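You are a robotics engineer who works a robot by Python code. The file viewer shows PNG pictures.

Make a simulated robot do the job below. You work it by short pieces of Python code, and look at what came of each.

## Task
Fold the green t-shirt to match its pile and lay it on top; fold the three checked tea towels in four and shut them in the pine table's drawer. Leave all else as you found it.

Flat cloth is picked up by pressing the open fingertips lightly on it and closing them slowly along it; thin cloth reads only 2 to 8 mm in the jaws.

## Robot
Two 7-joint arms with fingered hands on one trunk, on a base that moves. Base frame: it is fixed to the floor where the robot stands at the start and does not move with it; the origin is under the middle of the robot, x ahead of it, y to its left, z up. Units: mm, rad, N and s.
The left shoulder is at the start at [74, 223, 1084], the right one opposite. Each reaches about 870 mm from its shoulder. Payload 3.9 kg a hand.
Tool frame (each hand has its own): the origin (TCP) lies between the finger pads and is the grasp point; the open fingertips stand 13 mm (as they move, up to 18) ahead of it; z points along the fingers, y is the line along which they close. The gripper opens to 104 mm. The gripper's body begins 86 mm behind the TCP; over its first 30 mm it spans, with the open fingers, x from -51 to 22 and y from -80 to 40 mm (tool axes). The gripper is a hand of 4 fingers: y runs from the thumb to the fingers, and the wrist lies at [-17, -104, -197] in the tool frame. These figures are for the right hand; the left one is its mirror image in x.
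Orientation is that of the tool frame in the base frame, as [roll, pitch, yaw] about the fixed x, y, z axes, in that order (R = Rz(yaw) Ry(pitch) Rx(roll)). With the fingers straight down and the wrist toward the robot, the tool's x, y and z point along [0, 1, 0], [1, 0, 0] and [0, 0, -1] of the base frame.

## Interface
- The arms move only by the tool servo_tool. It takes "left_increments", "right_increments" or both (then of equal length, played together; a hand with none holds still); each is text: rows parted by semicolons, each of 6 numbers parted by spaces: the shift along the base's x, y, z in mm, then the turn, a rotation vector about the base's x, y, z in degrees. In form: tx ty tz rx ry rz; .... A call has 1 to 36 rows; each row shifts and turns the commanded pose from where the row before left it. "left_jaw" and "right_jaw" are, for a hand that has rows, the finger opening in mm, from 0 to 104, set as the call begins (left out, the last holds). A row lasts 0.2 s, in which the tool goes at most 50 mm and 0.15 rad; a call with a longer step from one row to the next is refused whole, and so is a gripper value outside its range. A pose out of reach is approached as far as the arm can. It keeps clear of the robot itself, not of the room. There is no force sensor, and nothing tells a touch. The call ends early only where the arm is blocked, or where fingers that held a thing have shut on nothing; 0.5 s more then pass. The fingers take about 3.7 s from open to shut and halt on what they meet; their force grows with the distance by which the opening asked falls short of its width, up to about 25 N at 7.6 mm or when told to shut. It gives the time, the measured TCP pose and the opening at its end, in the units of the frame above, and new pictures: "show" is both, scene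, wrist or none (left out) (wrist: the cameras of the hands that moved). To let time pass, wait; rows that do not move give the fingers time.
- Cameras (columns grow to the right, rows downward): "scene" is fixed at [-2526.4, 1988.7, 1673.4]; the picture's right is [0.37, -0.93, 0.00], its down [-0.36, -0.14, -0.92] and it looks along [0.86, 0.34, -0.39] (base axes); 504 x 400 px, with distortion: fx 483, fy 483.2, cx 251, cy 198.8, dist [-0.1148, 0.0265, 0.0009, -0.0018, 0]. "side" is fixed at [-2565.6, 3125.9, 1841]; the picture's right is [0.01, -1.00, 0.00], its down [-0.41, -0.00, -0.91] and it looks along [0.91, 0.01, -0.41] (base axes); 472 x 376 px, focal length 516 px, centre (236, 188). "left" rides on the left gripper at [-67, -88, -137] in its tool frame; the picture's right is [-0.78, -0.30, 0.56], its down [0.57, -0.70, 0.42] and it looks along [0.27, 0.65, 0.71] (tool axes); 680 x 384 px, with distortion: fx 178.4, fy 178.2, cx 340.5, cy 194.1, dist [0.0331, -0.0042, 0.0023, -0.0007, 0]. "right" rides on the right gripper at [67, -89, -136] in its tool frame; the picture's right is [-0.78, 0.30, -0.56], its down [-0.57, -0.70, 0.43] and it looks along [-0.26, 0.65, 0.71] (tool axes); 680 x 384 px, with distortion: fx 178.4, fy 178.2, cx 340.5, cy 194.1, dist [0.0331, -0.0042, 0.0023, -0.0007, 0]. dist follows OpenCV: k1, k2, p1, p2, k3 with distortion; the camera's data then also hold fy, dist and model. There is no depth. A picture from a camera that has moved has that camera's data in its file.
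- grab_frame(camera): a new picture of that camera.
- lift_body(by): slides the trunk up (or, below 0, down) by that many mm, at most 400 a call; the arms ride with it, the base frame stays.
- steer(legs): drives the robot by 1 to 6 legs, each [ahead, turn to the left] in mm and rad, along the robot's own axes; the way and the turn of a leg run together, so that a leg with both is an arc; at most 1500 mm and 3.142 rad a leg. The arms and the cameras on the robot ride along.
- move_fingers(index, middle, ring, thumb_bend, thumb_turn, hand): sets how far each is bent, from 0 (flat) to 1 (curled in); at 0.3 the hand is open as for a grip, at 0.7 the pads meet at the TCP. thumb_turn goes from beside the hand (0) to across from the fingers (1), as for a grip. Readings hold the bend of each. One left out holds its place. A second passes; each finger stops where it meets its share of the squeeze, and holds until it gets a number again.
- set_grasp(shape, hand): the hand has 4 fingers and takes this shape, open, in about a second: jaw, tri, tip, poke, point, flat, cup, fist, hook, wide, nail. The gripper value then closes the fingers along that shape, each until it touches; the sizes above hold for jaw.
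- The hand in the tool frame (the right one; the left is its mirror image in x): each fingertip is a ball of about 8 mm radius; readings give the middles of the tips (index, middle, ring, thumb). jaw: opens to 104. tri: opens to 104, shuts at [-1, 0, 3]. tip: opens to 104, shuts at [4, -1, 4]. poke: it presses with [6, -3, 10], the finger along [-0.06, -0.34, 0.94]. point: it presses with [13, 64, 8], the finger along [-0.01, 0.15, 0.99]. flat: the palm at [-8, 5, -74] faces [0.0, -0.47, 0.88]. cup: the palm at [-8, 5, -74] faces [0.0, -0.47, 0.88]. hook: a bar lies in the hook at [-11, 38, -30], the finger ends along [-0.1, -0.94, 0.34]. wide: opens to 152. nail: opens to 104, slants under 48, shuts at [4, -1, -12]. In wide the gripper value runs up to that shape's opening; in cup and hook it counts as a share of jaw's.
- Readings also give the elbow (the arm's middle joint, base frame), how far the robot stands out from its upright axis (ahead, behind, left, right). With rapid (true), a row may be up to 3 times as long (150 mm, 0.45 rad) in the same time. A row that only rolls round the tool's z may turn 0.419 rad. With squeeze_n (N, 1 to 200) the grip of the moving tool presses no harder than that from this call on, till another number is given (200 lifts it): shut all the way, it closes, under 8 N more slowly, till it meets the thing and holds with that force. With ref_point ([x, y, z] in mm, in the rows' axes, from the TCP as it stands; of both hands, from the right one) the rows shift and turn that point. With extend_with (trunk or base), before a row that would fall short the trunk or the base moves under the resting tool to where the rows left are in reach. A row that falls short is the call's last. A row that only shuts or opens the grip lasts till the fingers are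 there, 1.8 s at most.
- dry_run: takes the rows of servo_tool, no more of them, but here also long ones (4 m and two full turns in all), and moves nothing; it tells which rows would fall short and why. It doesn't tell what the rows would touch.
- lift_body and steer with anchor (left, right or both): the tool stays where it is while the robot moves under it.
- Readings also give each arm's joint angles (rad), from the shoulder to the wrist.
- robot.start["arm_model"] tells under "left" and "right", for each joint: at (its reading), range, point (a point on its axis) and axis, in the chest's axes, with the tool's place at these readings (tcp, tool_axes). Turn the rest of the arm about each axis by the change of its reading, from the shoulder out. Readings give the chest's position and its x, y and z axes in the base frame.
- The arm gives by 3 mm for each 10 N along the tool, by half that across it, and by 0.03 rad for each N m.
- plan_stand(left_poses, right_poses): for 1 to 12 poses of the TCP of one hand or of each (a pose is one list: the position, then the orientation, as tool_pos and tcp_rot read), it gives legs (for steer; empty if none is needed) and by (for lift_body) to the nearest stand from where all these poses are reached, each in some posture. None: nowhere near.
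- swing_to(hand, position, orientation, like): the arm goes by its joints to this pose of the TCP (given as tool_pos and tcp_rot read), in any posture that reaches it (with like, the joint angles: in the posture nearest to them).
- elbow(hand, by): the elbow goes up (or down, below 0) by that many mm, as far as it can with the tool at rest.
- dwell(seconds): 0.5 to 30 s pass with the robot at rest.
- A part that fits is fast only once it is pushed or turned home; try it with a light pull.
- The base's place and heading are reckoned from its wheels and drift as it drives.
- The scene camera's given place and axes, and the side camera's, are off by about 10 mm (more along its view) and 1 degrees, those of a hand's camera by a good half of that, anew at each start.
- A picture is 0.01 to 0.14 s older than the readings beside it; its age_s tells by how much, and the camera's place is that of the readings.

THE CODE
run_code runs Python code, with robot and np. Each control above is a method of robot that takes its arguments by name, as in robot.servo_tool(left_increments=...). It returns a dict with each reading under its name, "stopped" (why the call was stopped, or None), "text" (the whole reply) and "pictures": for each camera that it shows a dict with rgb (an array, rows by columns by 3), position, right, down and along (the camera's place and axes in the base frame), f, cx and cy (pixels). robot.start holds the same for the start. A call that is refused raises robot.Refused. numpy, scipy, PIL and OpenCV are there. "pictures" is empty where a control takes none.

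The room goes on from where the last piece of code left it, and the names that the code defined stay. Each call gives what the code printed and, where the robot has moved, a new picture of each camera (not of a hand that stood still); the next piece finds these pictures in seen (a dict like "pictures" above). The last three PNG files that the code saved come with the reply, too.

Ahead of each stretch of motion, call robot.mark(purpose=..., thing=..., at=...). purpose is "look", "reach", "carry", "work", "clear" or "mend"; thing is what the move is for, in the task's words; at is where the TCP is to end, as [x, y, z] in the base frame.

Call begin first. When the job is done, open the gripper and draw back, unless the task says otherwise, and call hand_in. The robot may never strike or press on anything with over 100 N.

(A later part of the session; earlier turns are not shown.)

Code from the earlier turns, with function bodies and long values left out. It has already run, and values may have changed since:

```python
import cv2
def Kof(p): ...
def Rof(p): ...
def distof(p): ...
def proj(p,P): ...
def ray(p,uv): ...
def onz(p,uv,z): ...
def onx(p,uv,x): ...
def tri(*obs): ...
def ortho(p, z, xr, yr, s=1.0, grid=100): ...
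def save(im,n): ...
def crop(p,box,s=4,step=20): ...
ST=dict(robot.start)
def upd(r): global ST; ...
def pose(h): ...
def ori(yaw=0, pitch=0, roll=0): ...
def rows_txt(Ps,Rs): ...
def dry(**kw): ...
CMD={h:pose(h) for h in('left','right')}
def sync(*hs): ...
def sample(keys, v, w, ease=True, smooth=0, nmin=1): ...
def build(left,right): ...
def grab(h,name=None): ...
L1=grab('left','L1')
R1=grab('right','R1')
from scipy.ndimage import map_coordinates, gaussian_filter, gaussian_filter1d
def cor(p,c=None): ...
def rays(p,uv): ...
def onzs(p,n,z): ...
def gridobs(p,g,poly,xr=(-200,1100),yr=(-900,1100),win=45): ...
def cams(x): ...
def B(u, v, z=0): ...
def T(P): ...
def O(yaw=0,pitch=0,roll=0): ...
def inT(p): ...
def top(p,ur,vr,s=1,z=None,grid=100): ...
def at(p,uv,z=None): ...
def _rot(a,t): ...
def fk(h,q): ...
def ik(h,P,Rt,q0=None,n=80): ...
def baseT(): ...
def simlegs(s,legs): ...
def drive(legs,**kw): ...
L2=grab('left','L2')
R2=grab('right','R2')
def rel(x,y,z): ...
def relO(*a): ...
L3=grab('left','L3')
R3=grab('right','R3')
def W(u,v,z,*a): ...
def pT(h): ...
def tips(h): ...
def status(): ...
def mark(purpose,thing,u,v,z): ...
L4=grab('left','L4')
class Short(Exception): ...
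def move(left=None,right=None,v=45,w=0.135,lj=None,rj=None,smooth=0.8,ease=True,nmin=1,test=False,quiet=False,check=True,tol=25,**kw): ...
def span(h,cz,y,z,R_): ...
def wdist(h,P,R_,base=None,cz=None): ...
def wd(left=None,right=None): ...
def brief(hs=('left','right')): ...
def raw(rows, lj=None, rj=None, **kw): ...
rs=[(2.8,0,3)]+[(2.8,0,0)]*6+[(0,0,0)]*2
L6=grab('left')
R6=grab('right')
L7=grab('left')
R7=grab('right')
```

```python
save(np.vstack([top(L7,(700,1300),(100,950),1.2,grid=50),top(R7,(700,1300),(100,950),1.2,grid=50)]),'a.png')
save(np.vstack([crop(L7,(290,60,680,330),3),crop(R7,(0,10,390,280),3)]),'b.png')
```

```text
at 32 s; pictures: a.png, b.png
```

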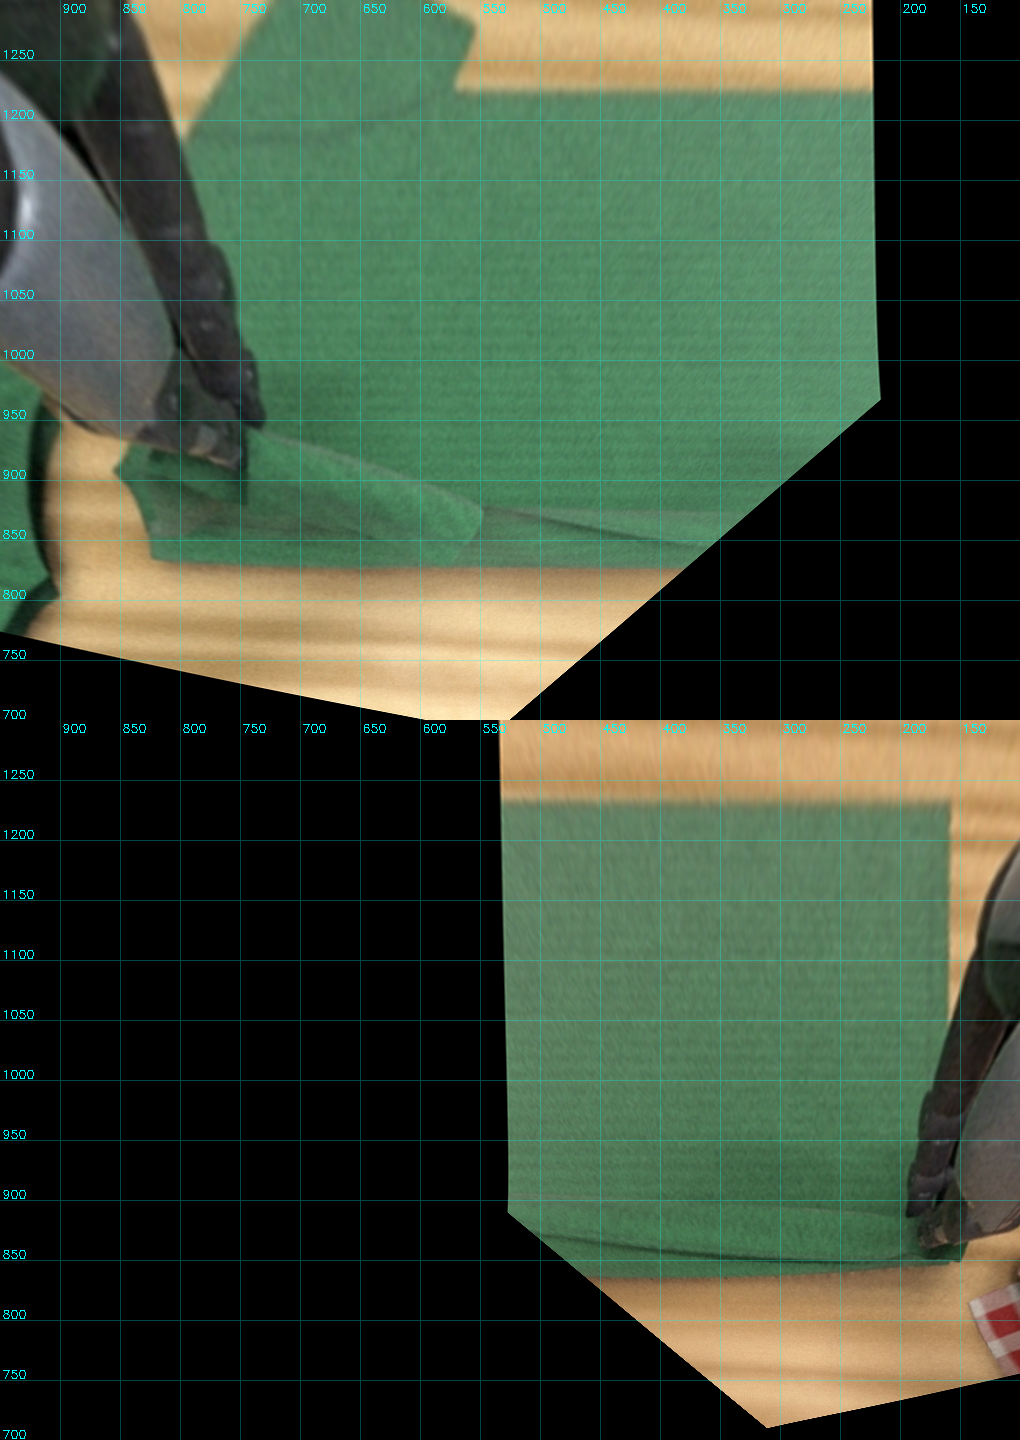

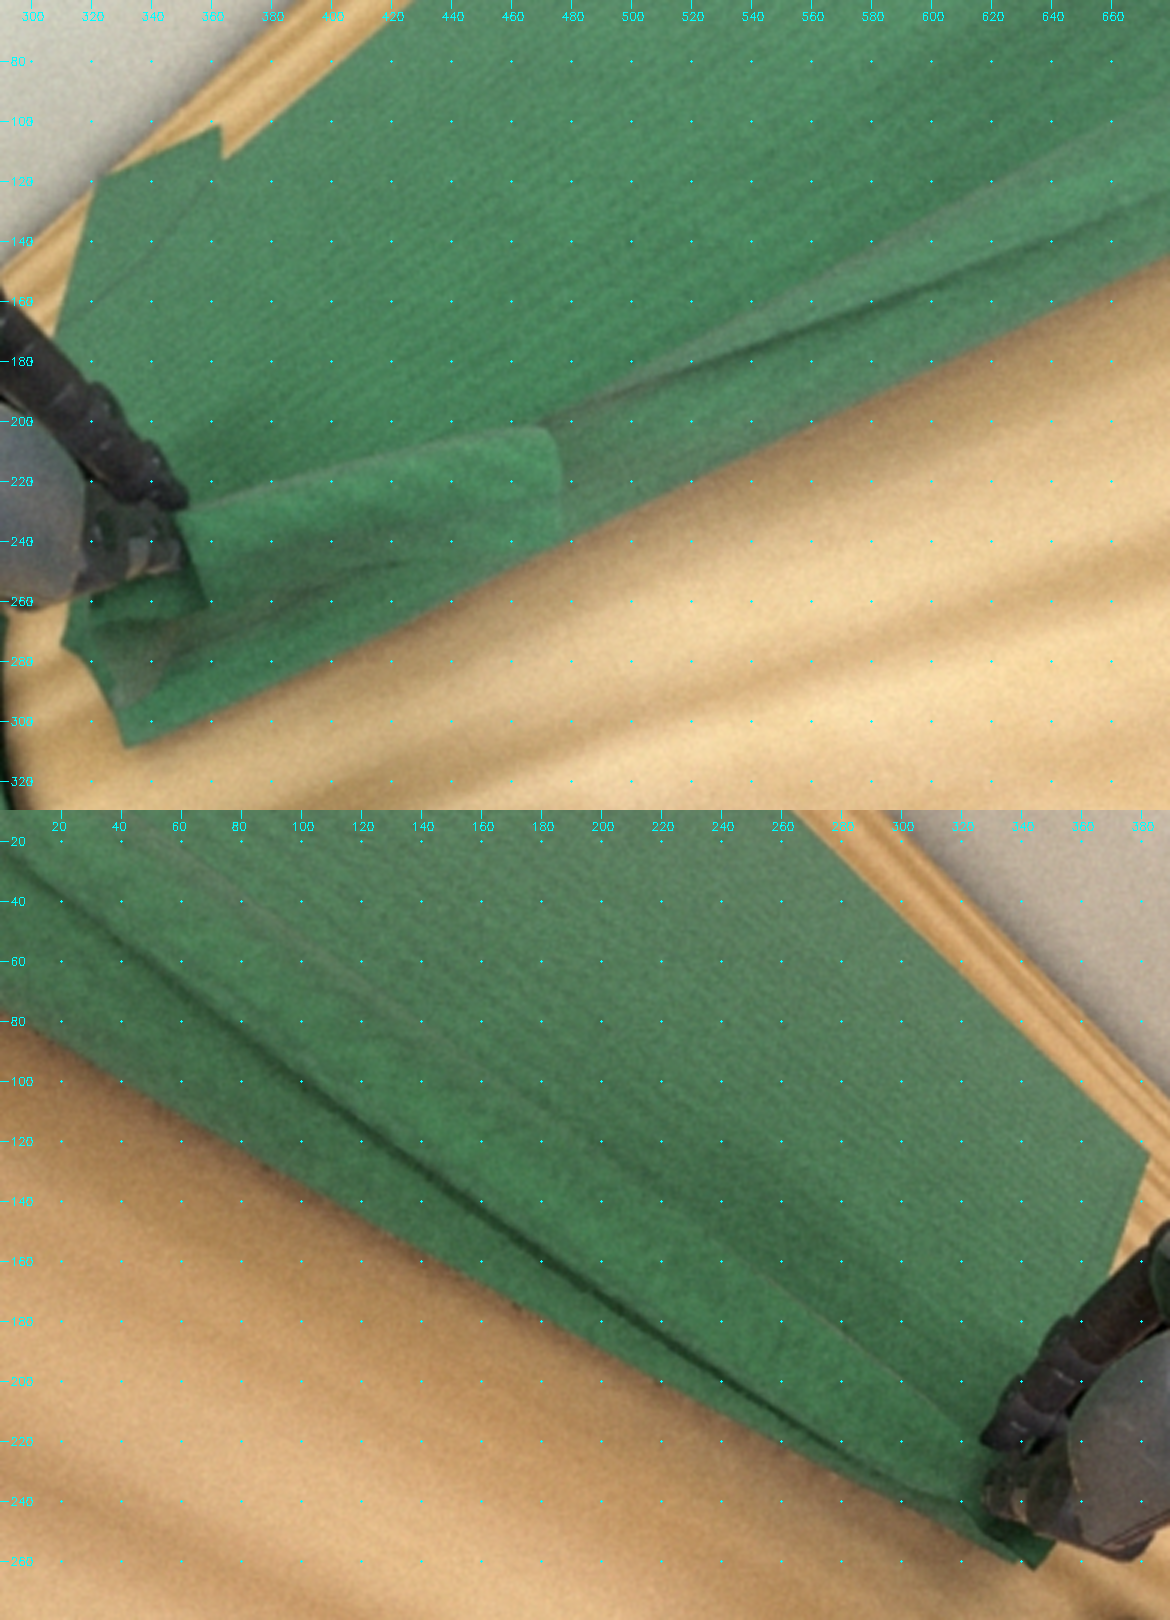

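```python
mark('work','green t-shirt',1015,684,835)
move(left=[W(925,684,945),W(985,684,890),W(1015,684,838)],right=[W(872,196,855),W(888,195,843),W(897,194,830)],v=30); 
L7=grab('left'); R7=grab('right')
save(np.vstack([top(L7,(750,1300),(100,950),1.2,grid=50),top(R7,(750,1300),(100,950),1.2,grid=50)]),'a.png')
```

```text
L T [1015.6  684.9  838.8] err [0.6 0.9 0.8] rerr 0.6 w 0.0 elb [ 594.  814. 1134.] q [0.67, 0.55, -0.94, 1.1, 0.43, -0.75, 0.87]
   tips [[-6.7, 3.9, 5.0], [10.4, 4.8, 5.0], [28.9, 0.7, 0.8], [0.9, -8.8, 4.1]]
R T [897.2 194.7 830.6] err [0.2 0.7 0.6] rerr 0.2 w 0.0 elb [ 520.   30. 1189.] q [0.48, 1.07, -1.17, 1.62, 0.28, -0.62, 1.27]
   tips [[7.6, 3.7, 3.4], [-11.2, 5.0, 5.0], [-28.7, -0.8, 0.0], [-1.1, -9.9, 2.8]]
t 34.0 baseT [323.4 482.5] 0.6 chest z 1318.6
at 34 s; pictures: scene, right, left, side, a.png
```

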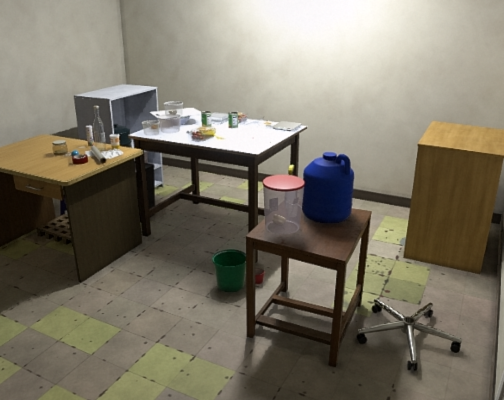

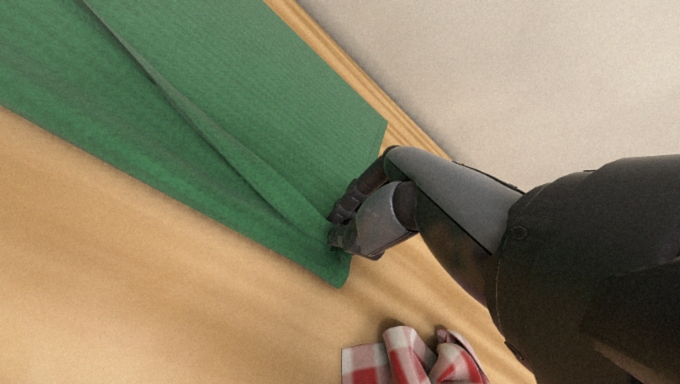

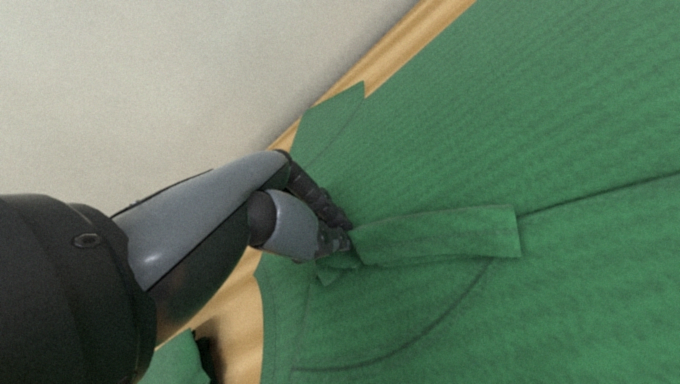

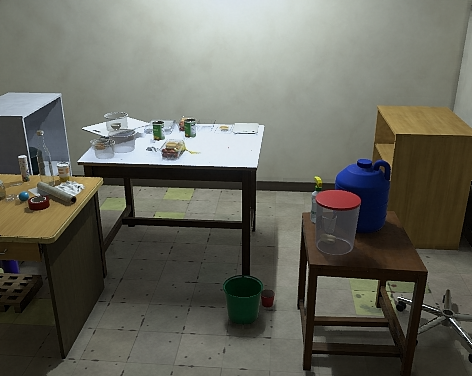

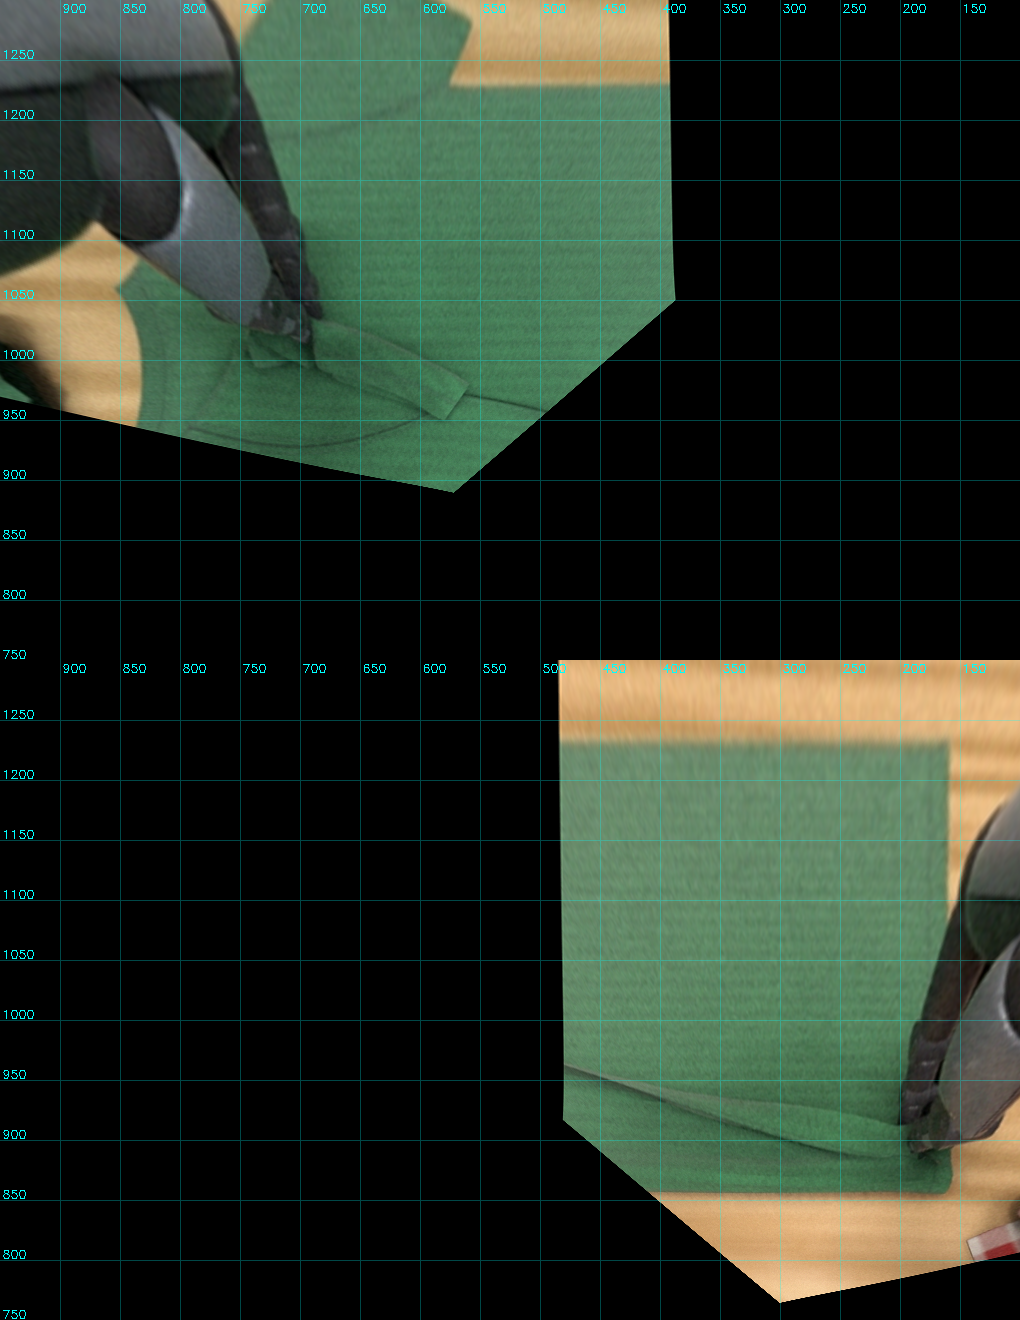

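```python
mark('clear','green t-shirt',1030,684,930)
rs=[(0,0,0)]*2+[(2,0,0)]*4
r=raw({'left':rs,'right':rs},lj=40,rj=40); brief()
L7=grab('left'); R7=grab('right')
save(np.hstack([crop(L7,(280,150,560,310),3),crop(R7,(140,150,400,310),3)]),'b.png')
```

```text
L cmd z 838.0 err [0.2 1.  0.3] rot [-0.1  0.2  0.2] w 40.9 tips [[-9.1, 28.1, 4.7], [11.4, 28.1, 3.8], [31.6, 27.9, 0.3], [0.0, -28.6, 3.2]] [0.55, 0.55, 0.55, 0.54, 1.0]
R cmd z 830.0 err [-0.2 -0.3  0.2] rot [ 0.  -0.2  0.1] w 38.9 tips [[8.4, 28.1, 4.3], [-11.1, 28.0, 4.2], [-31.6, 28.0, 0.6], [-0.1, -28.7, 3.2]] [0.54, 0.54, 0.55, 0.56, 1.0]
at 36 s; pictures: scene, right, left, side, b.png
```

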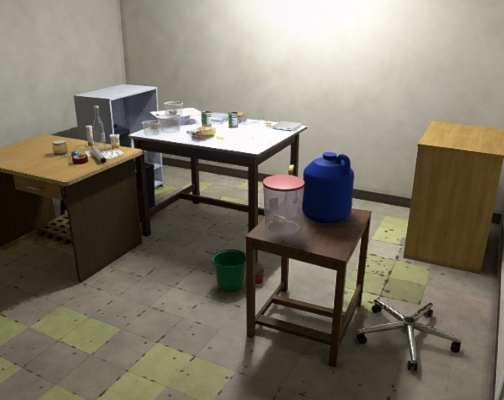

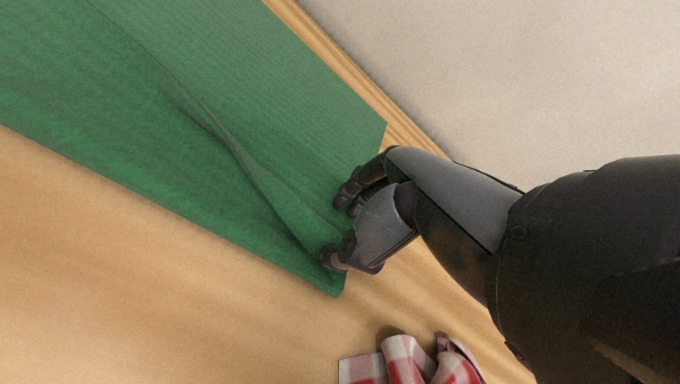

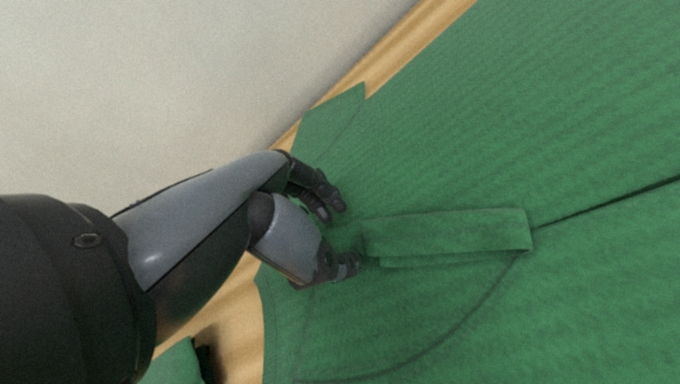

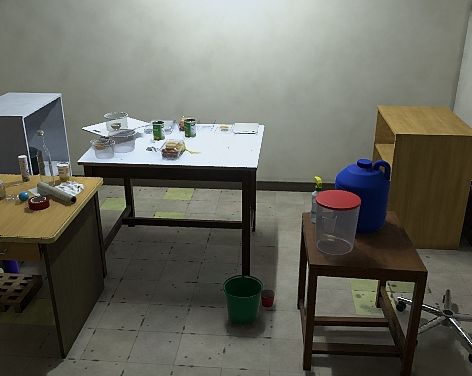

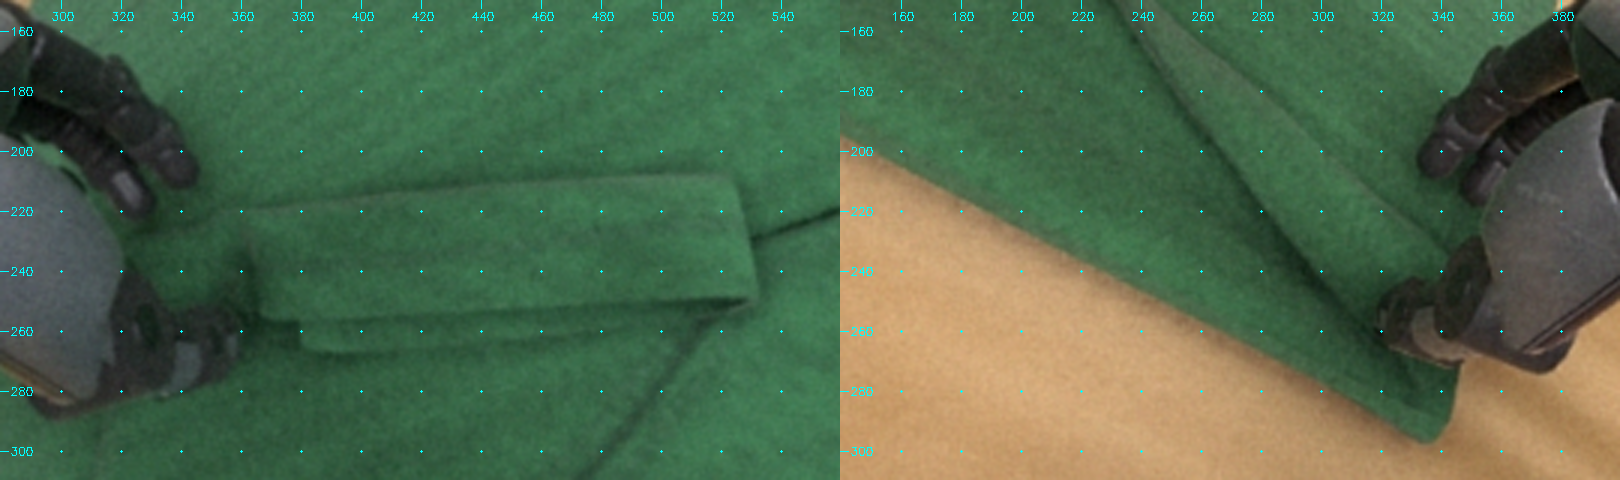

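```python
mark('work','green t-shirt',1095,684,900)
l=[W(1035,684,833,0,8),W(1085,684,835,0,18),W(1095,684,900,0,10)]; r_=[W(915,194,828,0,8),W(975,194,830,0,12),W(1030,194,900,0,5)]
move(left=l,right=r_,v=[15,20,35],smooth=.4)
L8=grab('left'); R8=grab('right')
```

```text
L T [1095.7  684.1  900.7] err [0.7 0.1 0.7] rerr 0.4 w 40.9 elb [ 630.  787. 1162.] q [0.84, 0.48, -0.97, 0.89, 0.39, -0.6, 0.9]
   tips [[-9.1, 28.1, 4.7], [11.4, 28.1, 3.8], [31.6, 27.9, 0.3], [0.0, -28.6, 3.2]]
R T [1029.8  193.6  900.1] err [-0.2 -0.4  0.1] rerr 0.4 w 40.3 elb [ 599.   72. 1216.] q [0.83, 0.94, -1.28, 1.3, 0.58, -0.55, 1.08]
   tips [[8.4, 28.1, 4.3], [-11.1, 28.0, 4.2], [-31.6, 28.0, 0.6], [0.4, -28.5, 2.4]]
t 38.4 baseT [323.4 482.5] 0.6 chest z 1318.8
at 38 s; pictures: scene, right, left, side
```

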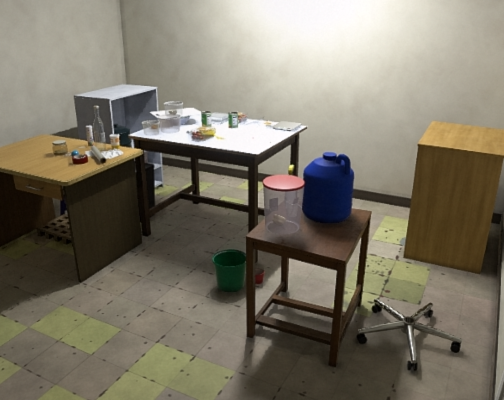

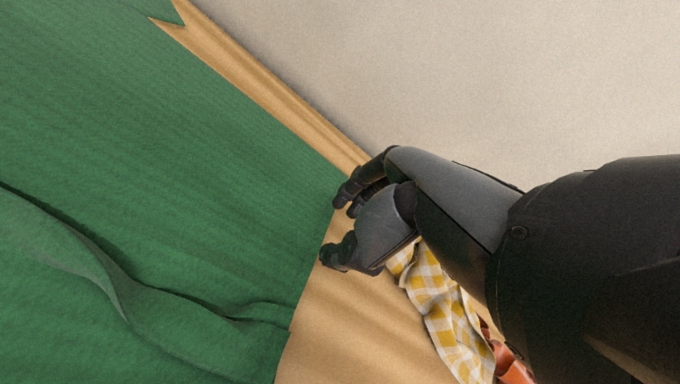

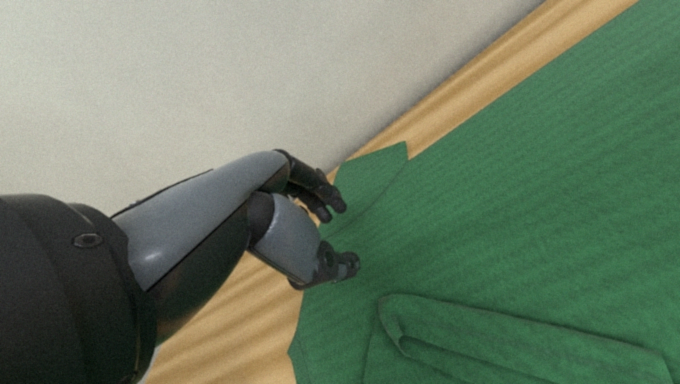

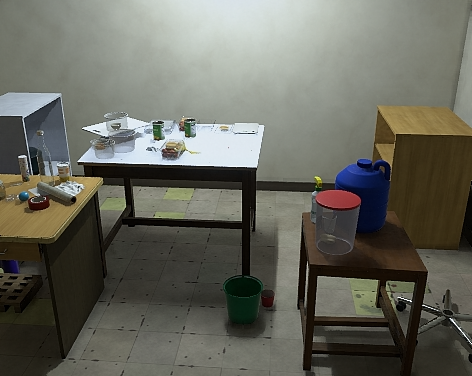

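```python
def enh(im,g=1.8):
    f=im.astype(float); m=cv2.GaussianBlur(f,(0,0),25); return np.clip((m+(f-m)*g)*1.2,0,255).astype(np.uint8)
save(enh(np.vstack([top(L8,(820,1400),(100,950),1.3,z=808,grid=50),top(R8,(820,1400),(100,950),1.3,z=808,grid=50)])),'a.png')
```

```text
at 38 s; pictures: a.png
```

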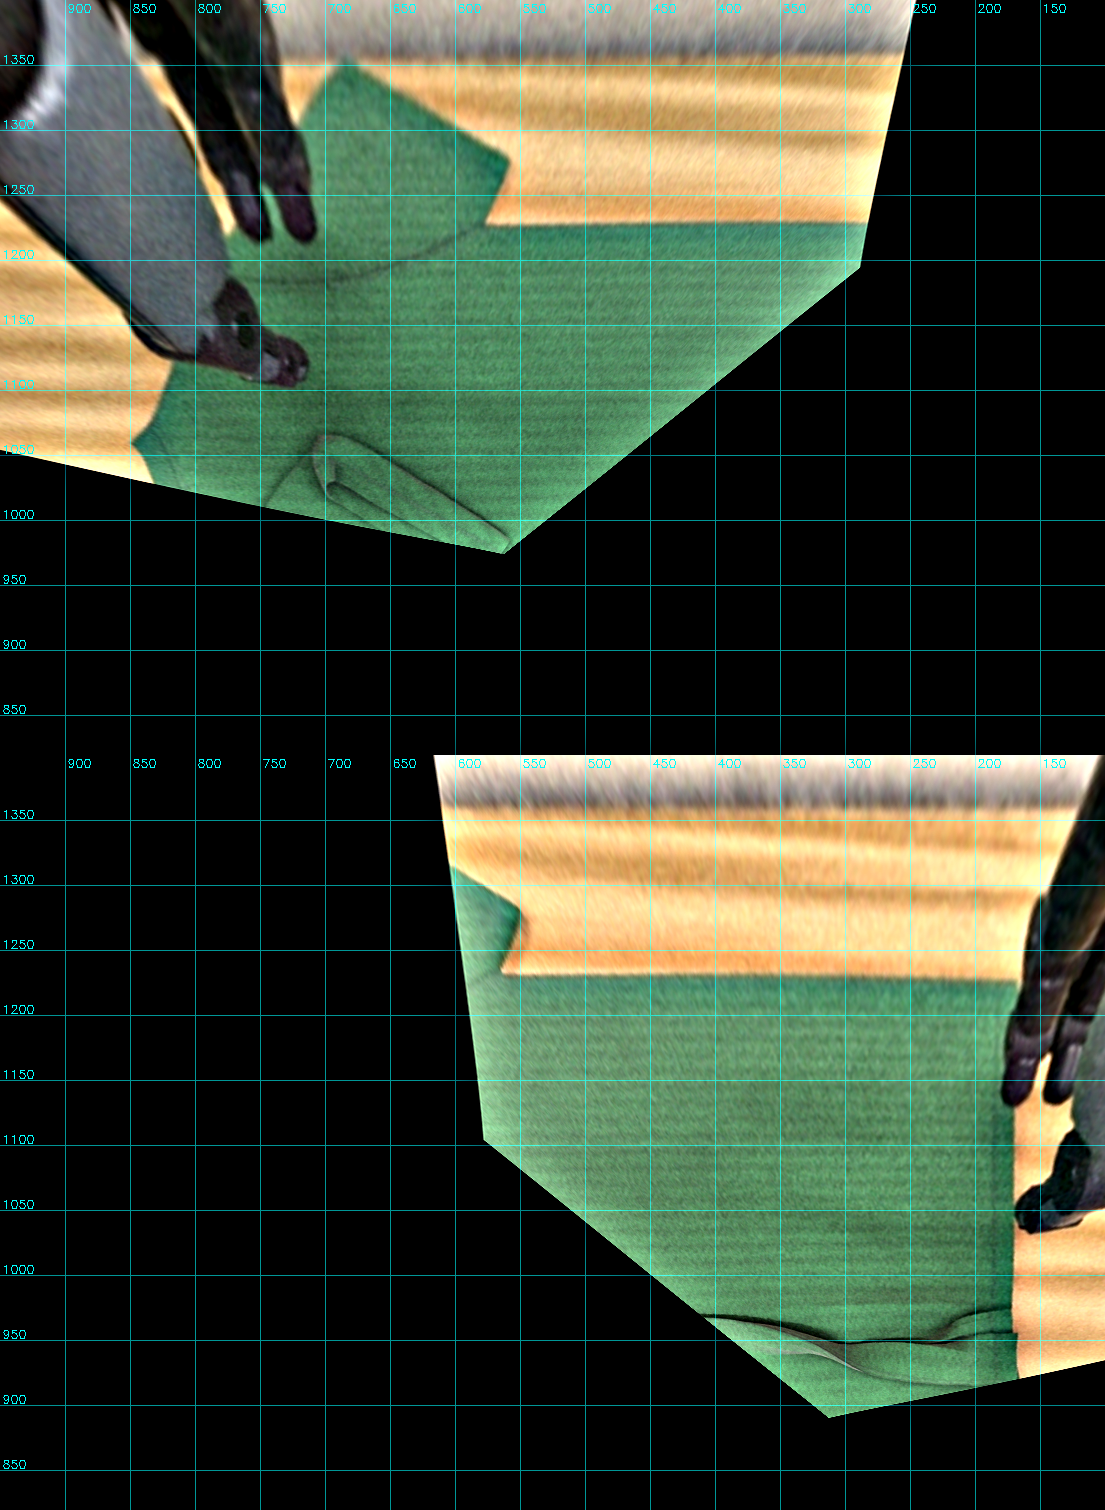

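```python
A=[];b=[]
for p,uvs in((L3,[(130,2),(240,92)]),(L1,[(201,2),(270,74)]),(R2,[(478,2),(400,88)]),(L4,[(3,2),(150,92)])):
    q=inT(p)
    for uv in uvs:
        d=ray(q,uv)[:2]; d/=np.linalg.norm(d); n=np.array([-d[1],d[0]]); A.append(n); b.append(n@q['position'][:2])
s=np.linalg.lstsq(np.array(A),np.array(b),rcond=None)[0]; print(s,np.array(A)@s-b)
print('sign',tri((inT(R3),(378,42)),(inT(R1),(607,162))))
save(crop(R1,(540,140,640,200),6),'a.png')
```

```text
[1361.9 1402.2] [-29.8 -20.4  27.7  36.1 -16.6 -13.6   6.6   9.5]
sign (array([ 221.9,  302.9, 1492.5]), array([137., 137.]))
at 38 s; pictures: a.png
```

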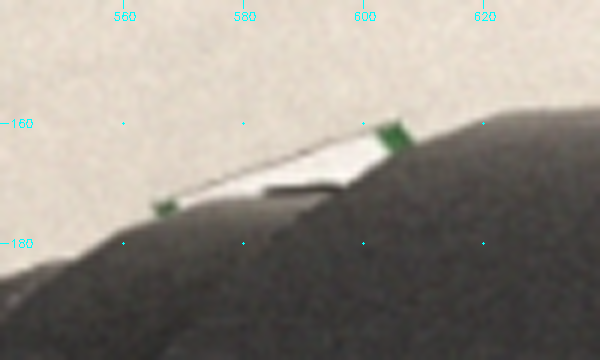

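```python
A=[];b=[]
for p,(a0,a1) in((L3,[(130,2),(250,100)]),(L1,[(201,2),(290,95)]),(R2,[(478,2),(385,100)]),(L4,[(3,2),(220,130)])):
    q=inT(p); gr=gaussian_filter(p['rgb'].astype(float).mean(2),1.5); ang=[]
    for t in np.linspace(.05,1,12):
        c=np.array(a0)*(1-t)+np.array(a1)*t; us=np.arange(max(0,c[0]-25),c[0]+25,.5)
        pr=map_coordinates(gr,[np.full(len(us),c[1]),us],order=1); pr=pr-np.linspace(pr[0],pr[-1],len(pr))
        d=ray(q,(us[np.argmin(pr)],c[1])); ang.append(np.arctan2(d[1],d[0]))
    a=np.median(ang); print(np.degrees(a).round(2),np.degrees(np.std(ang)).round(2),q['position'])
    n=np.array([-np.sin(a),np.cos(a)]); A.append(n); b.append(n@q['position'][:2])
print('left wall floor line',at(L2,(450,239),0),at(L2,(500,224),0),at(R2,(60,208),0))
for V in (1400,1430,1460):
    print(V,[round((bb-n[1]*V)/n[0]) for n,bb in zip(A,b)])
```

```text
55.28 1.56 [ 901.4  714.6 1511.7]
53.93 0.09 [ 561.5  273.1 1413.2]
43.14 0.11 [ 697.3  798.8 1414.8]
48.56 0.12 [ 726.2  658.6 1254.1]
left wall floor line [ 330.5 1420.     0. ] [ 614.8 1426.4    0. ] [ 182.3 1394.2    0. ]
1400 [1376, 1382, 1339, 1381]
1430 [1397, 1404, 1371, 1407]
1460 [1418, 1426, 1403, 1434]
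at 38 s; pictures: none, as the robot has not moved
```

```python
mark('reach','green t-shirt',1320,686,850)
drive([(225,0)]); status()
L9=grab('left'); R9=grab('right')
save(np.hstack([top(L9,(1100,1400),(500,800),2.4,grid=50),top(R9,(1050,1350),(100,400),2.4,grid=50)]),'a.png')
for dz in(0,60,110):
    print(dz,dry(left=[W(1320,688,850+dz,0),W(1322,688,814+dz,0)])['text'].split('\n')[0])
```

```text
steer None baseT [547.6 486.5] 0.5329182737048523 out [830.0, 240.0, 370.0, 480.0]
L T [1322.1  686.7  901.8] err [0. 0. 0.] rerr 0.0 w 40.9 elb [ 859.  791. 1161.] q [0.84, 0.48, -0.97, 0.89, 0.39, -0.6, 0.9]
   tips [[-9.1, 28.1, 4.7], [11.4, 28.1, 3.8], [31.6, 27.9, 0.3], [0.0, -28.6, 3.2]]
R T [1255.3  196.9  902.2] err [0. 0. 0.] rerr 0.0 w 40.3 elb [ 826.   75. 1216.] q [0.83, 0.95, -1.27, 1.3, 0.58, -0.55, 1.08]
   tips [[8.4, 28.1, 4.3], [-11.1, 28.0, 4.2], [-31.6, 28.0, 0.6], [0.4, -28.5, 2.4]]
t 40.4 baseT [547.6 486.5] 0.5 chest z 1319.1
0 left hand would fall short: row 1, 2 (row 1: the arm is stretched; short by 5.0 mm and 0.017 rad; the last pose is in reach with the trunk moved by -50.0 mm; with extend_with the robot looks for a place from which the rows are in reach)
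60 every row is in reach
110 every row is in reach
at 40 s; pictures: scene, right, left, side, a.png
```

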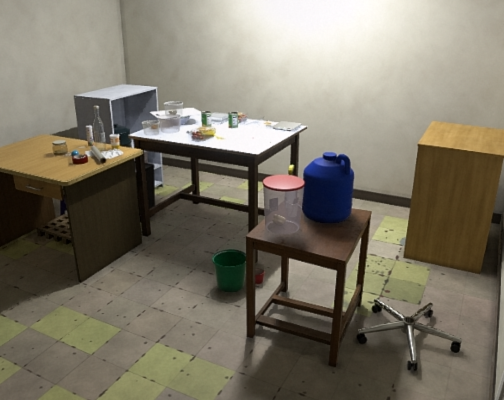

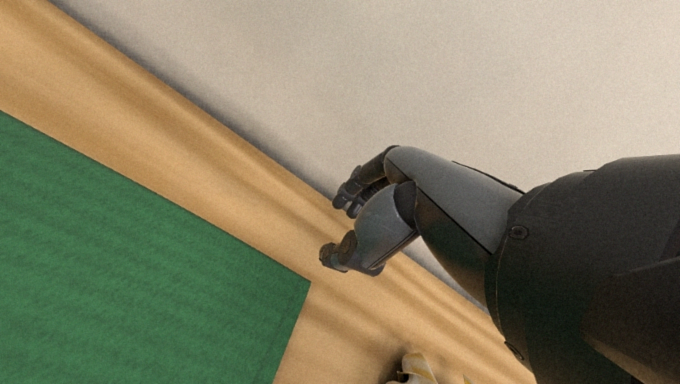

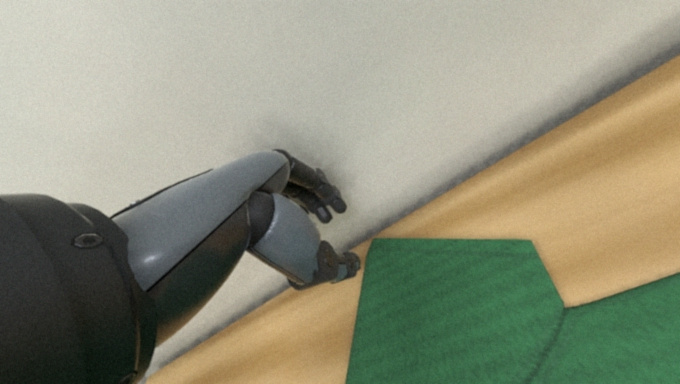

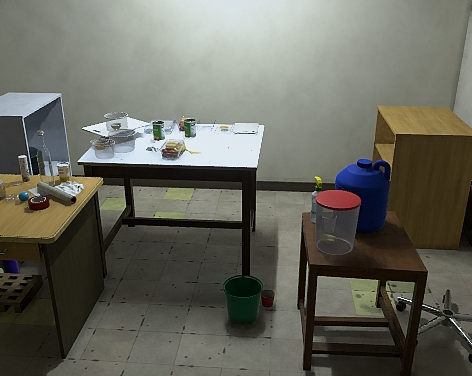

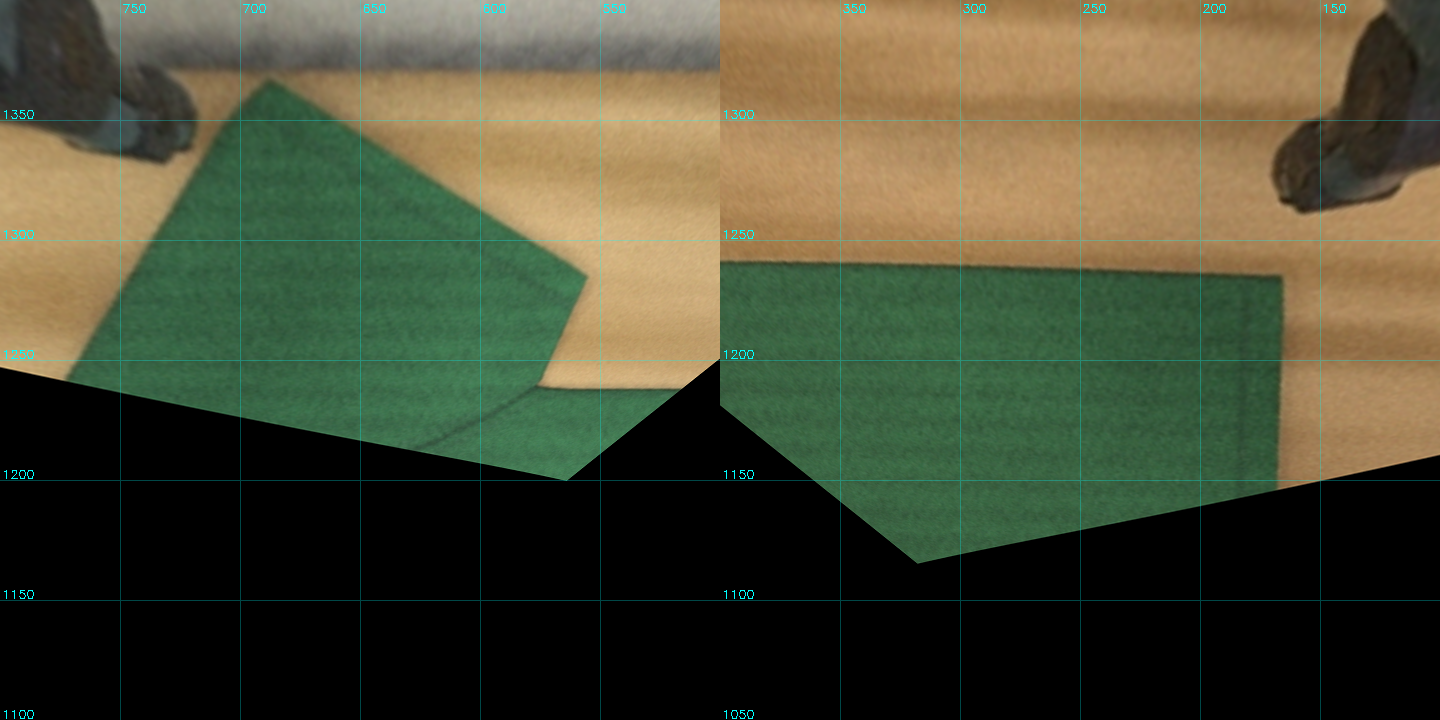

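```python
mark('reach','green t-shirt',1324,676,814)
upd(robot.lift_body(by=-65)); sync()
move(left=[W(1323,677,828,0),W(1323,676,814)],right=[W(1207,203,828,0),W(1205,203,814)],v=[20,7],lj=28,rj=28,smooth=.3,quiet=True); brief()
L6=grab('left'); R6=grab('right')
save(np.hstack([crop(L6,(280,150,420,310),5),crop(R6,(260,150,400,310),5)]),'a.png')
```

```text
L cmd z 814.0 err [-0.1  0.1  0.1] rot [-0.1 -0.   0.1] w 27.3 tips [[-8.9, 20.5, 3.1], [10.5, 22.3, 3.8], [32.3, 22.3, -0.2], [0.5, -23.8, 3.2]] [0.59, 0.59, 0.59, 0.59, 1.0]
R cmd z 814.0 err [0.3 0.9 4.5] rot [ 0.1  0.1 -0. ] w 29.0 tips [[8.7, 21.9, 3.6], [-10.1, 21.5, 3.9], [-31.1, 21.9, 0.2], [0.2, -23.1, 3.4]] [0.59, 0.59, 0.59, 0.59, 1.0]
at 44 s; pictures: scene, right, left, side, a.png
```

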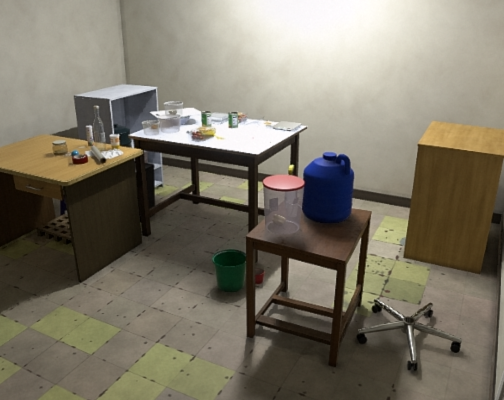

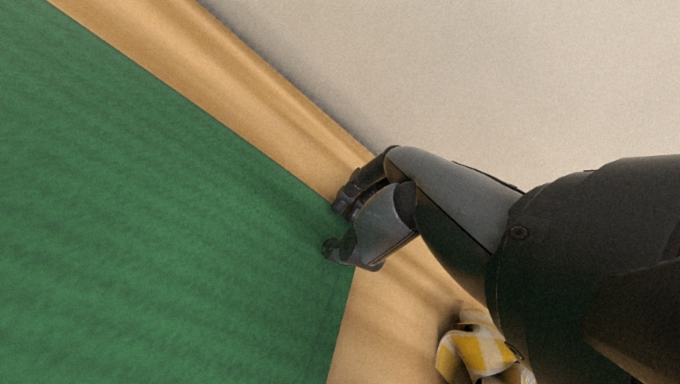

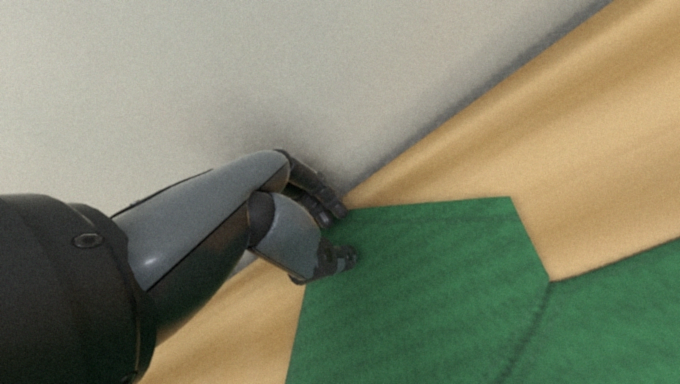

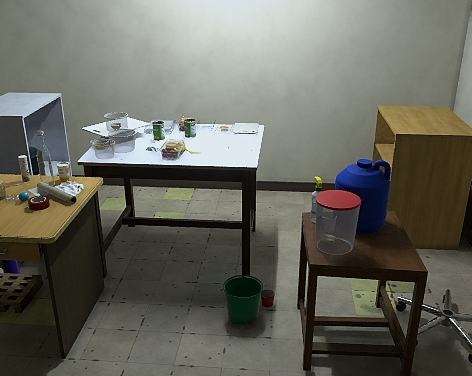

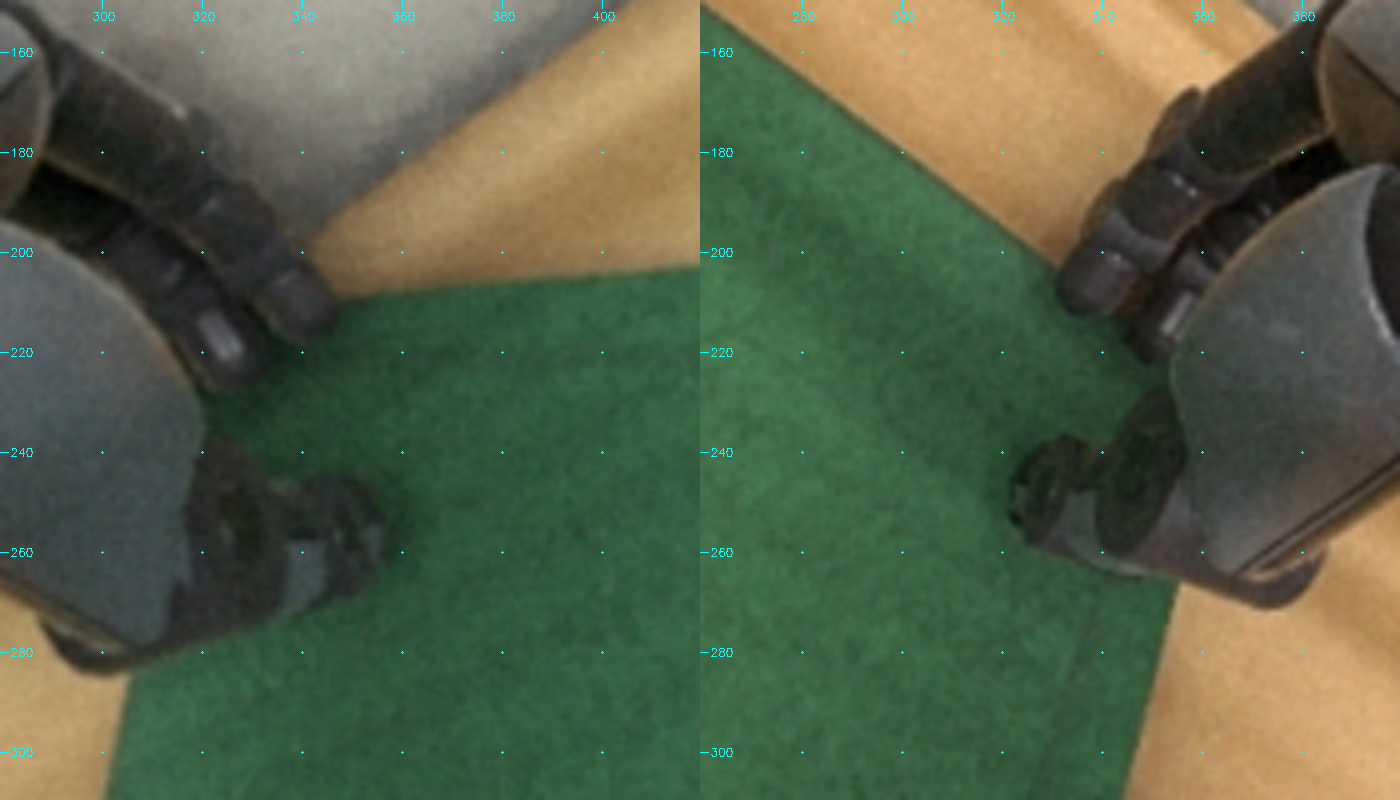

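```python
print('right edge',at(R6,(325,203),806),at(R6,(280,168),806),'tips',tips('right'))
def touch(hs,want=3.0,step=4,zmin=800):
    for _ in range(8):
        rows={}
        for h in hs:
            e=pose(h)[0][2]-CMD[h][0][2]
            if e<want-1.2 and CMD[h][0][2]>zmin: rows[h]=[(0,0,-(step if e<1.3 else want-e+.5))]
        if not rows: break
        raw(rows)
    brief(hs)
touch(['left'])
```

```text
right edge [1226.7  224.5  806. ] [1230.8  281.4  806. ] tips [[1227.2  212.6  814.9]
 [1226.8  193.8  814.5]
 [1227.2  172.8  818.2]
 [1182.2  204.1  815.1]]
L cmd z 810.0 err [0.5 0.3 2.6] rot [-0.2 -0.2  0.1] w 27.8 tips [[-8.9, 20.5, 3.1], [10.5, 22.3, 3.8], [32.3, 22.3, -0.2], [0.5, -23.8, 3.2]] [0.6, 0.59, 0.59, 0.59, 1.0]
at 45 s; pictures: scene, side
```

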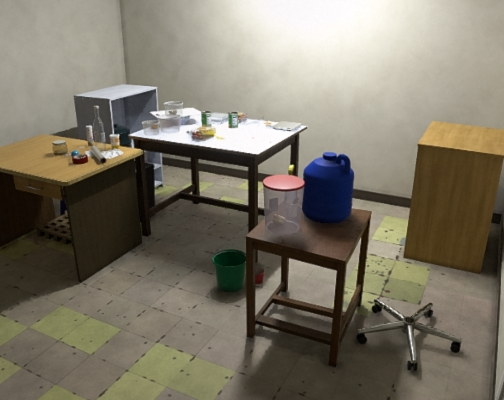

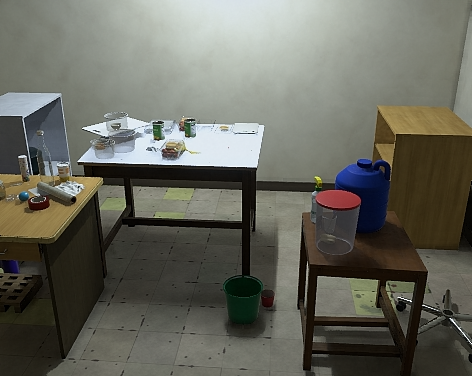

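```python
mark('work','green t-shirt',1130,676,965)
rs=[(-2.8,0,0)]*5+[(0,0,0)]*2
r=raw({'left':rs,'right':[(-2.8,0,1)]+rs[1:]},lj=0,rj=0); brief()
L6=grab('left'); R6=grab('right')
save(np.hstack([crop(L6,(280,150,420,310),5),crop(R6,(260,150,400,310),5)]),'a.png')
move(left=[W(1285,677,865),W(1220,678,930),W(1130,680,970)],right=[W(1182,203,838),W(1160,203,858),W(1130,203,867)],v=30); 
```

```text
L cmd z 810.0 err [ 1.3 -0.7  3.8] rot [-0.1 -0.2 -0. ] w 0.0 tips [[-7.1, 0.1, 2.5], [10.6, 2.2, 4.3], [28.9, 0.7, 0.1], [0.5, -8.4, 4.6]] [0.71, 0.71, 0.71, 0.7, 1.0]
R cmd z 815.0 err [-0.2  1.5  4.2] rot [ 0.2  0.1 -0. ] w 0.0 tips [[7.3, 5.2, 5.9], [-10.9, 5.4, 4.5], [-28.7, 0.4, 0.1], [0.1, -10.1, 3.6]] [0.68, 0.7, 0.72, 0.7, 1.0]
L T [1130.1  679.1  970.5] err [ 0.1 -0.9  0.5] rerr 0.3 w 0.0 elb [ 768.  930. 1129.] q [0.55, 1.0, -0.76, 2.06, 0.56, -1.27, 1.03]
   tips [[-7.1, 3.7, 4.0], [10.9, 5.0, 4.6], [29.9, 4.5, 0.2], [2.0, -5.8, 2.1]]
R T [1129.9  203.1  866.5] err [-0.1  0.1 -0.5] rerr 0.4 w 0.0 elb [ 755.    9. 1195.] q [0.66, 1.3, -1.22, 1.89, 0.51, -0.74, 1.25]
   tips [[7.3, 5.2, 5.9], [-10.9, 5.4, 4.5], [-28.7, 0.4, 0.1], [0.1, -10.1, 3.6]]
t 50.3 baseT [547.6 486.5] 0.5 chest z 1254.3
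at 50 s; pictures: scene, right, left, side, a.png
```

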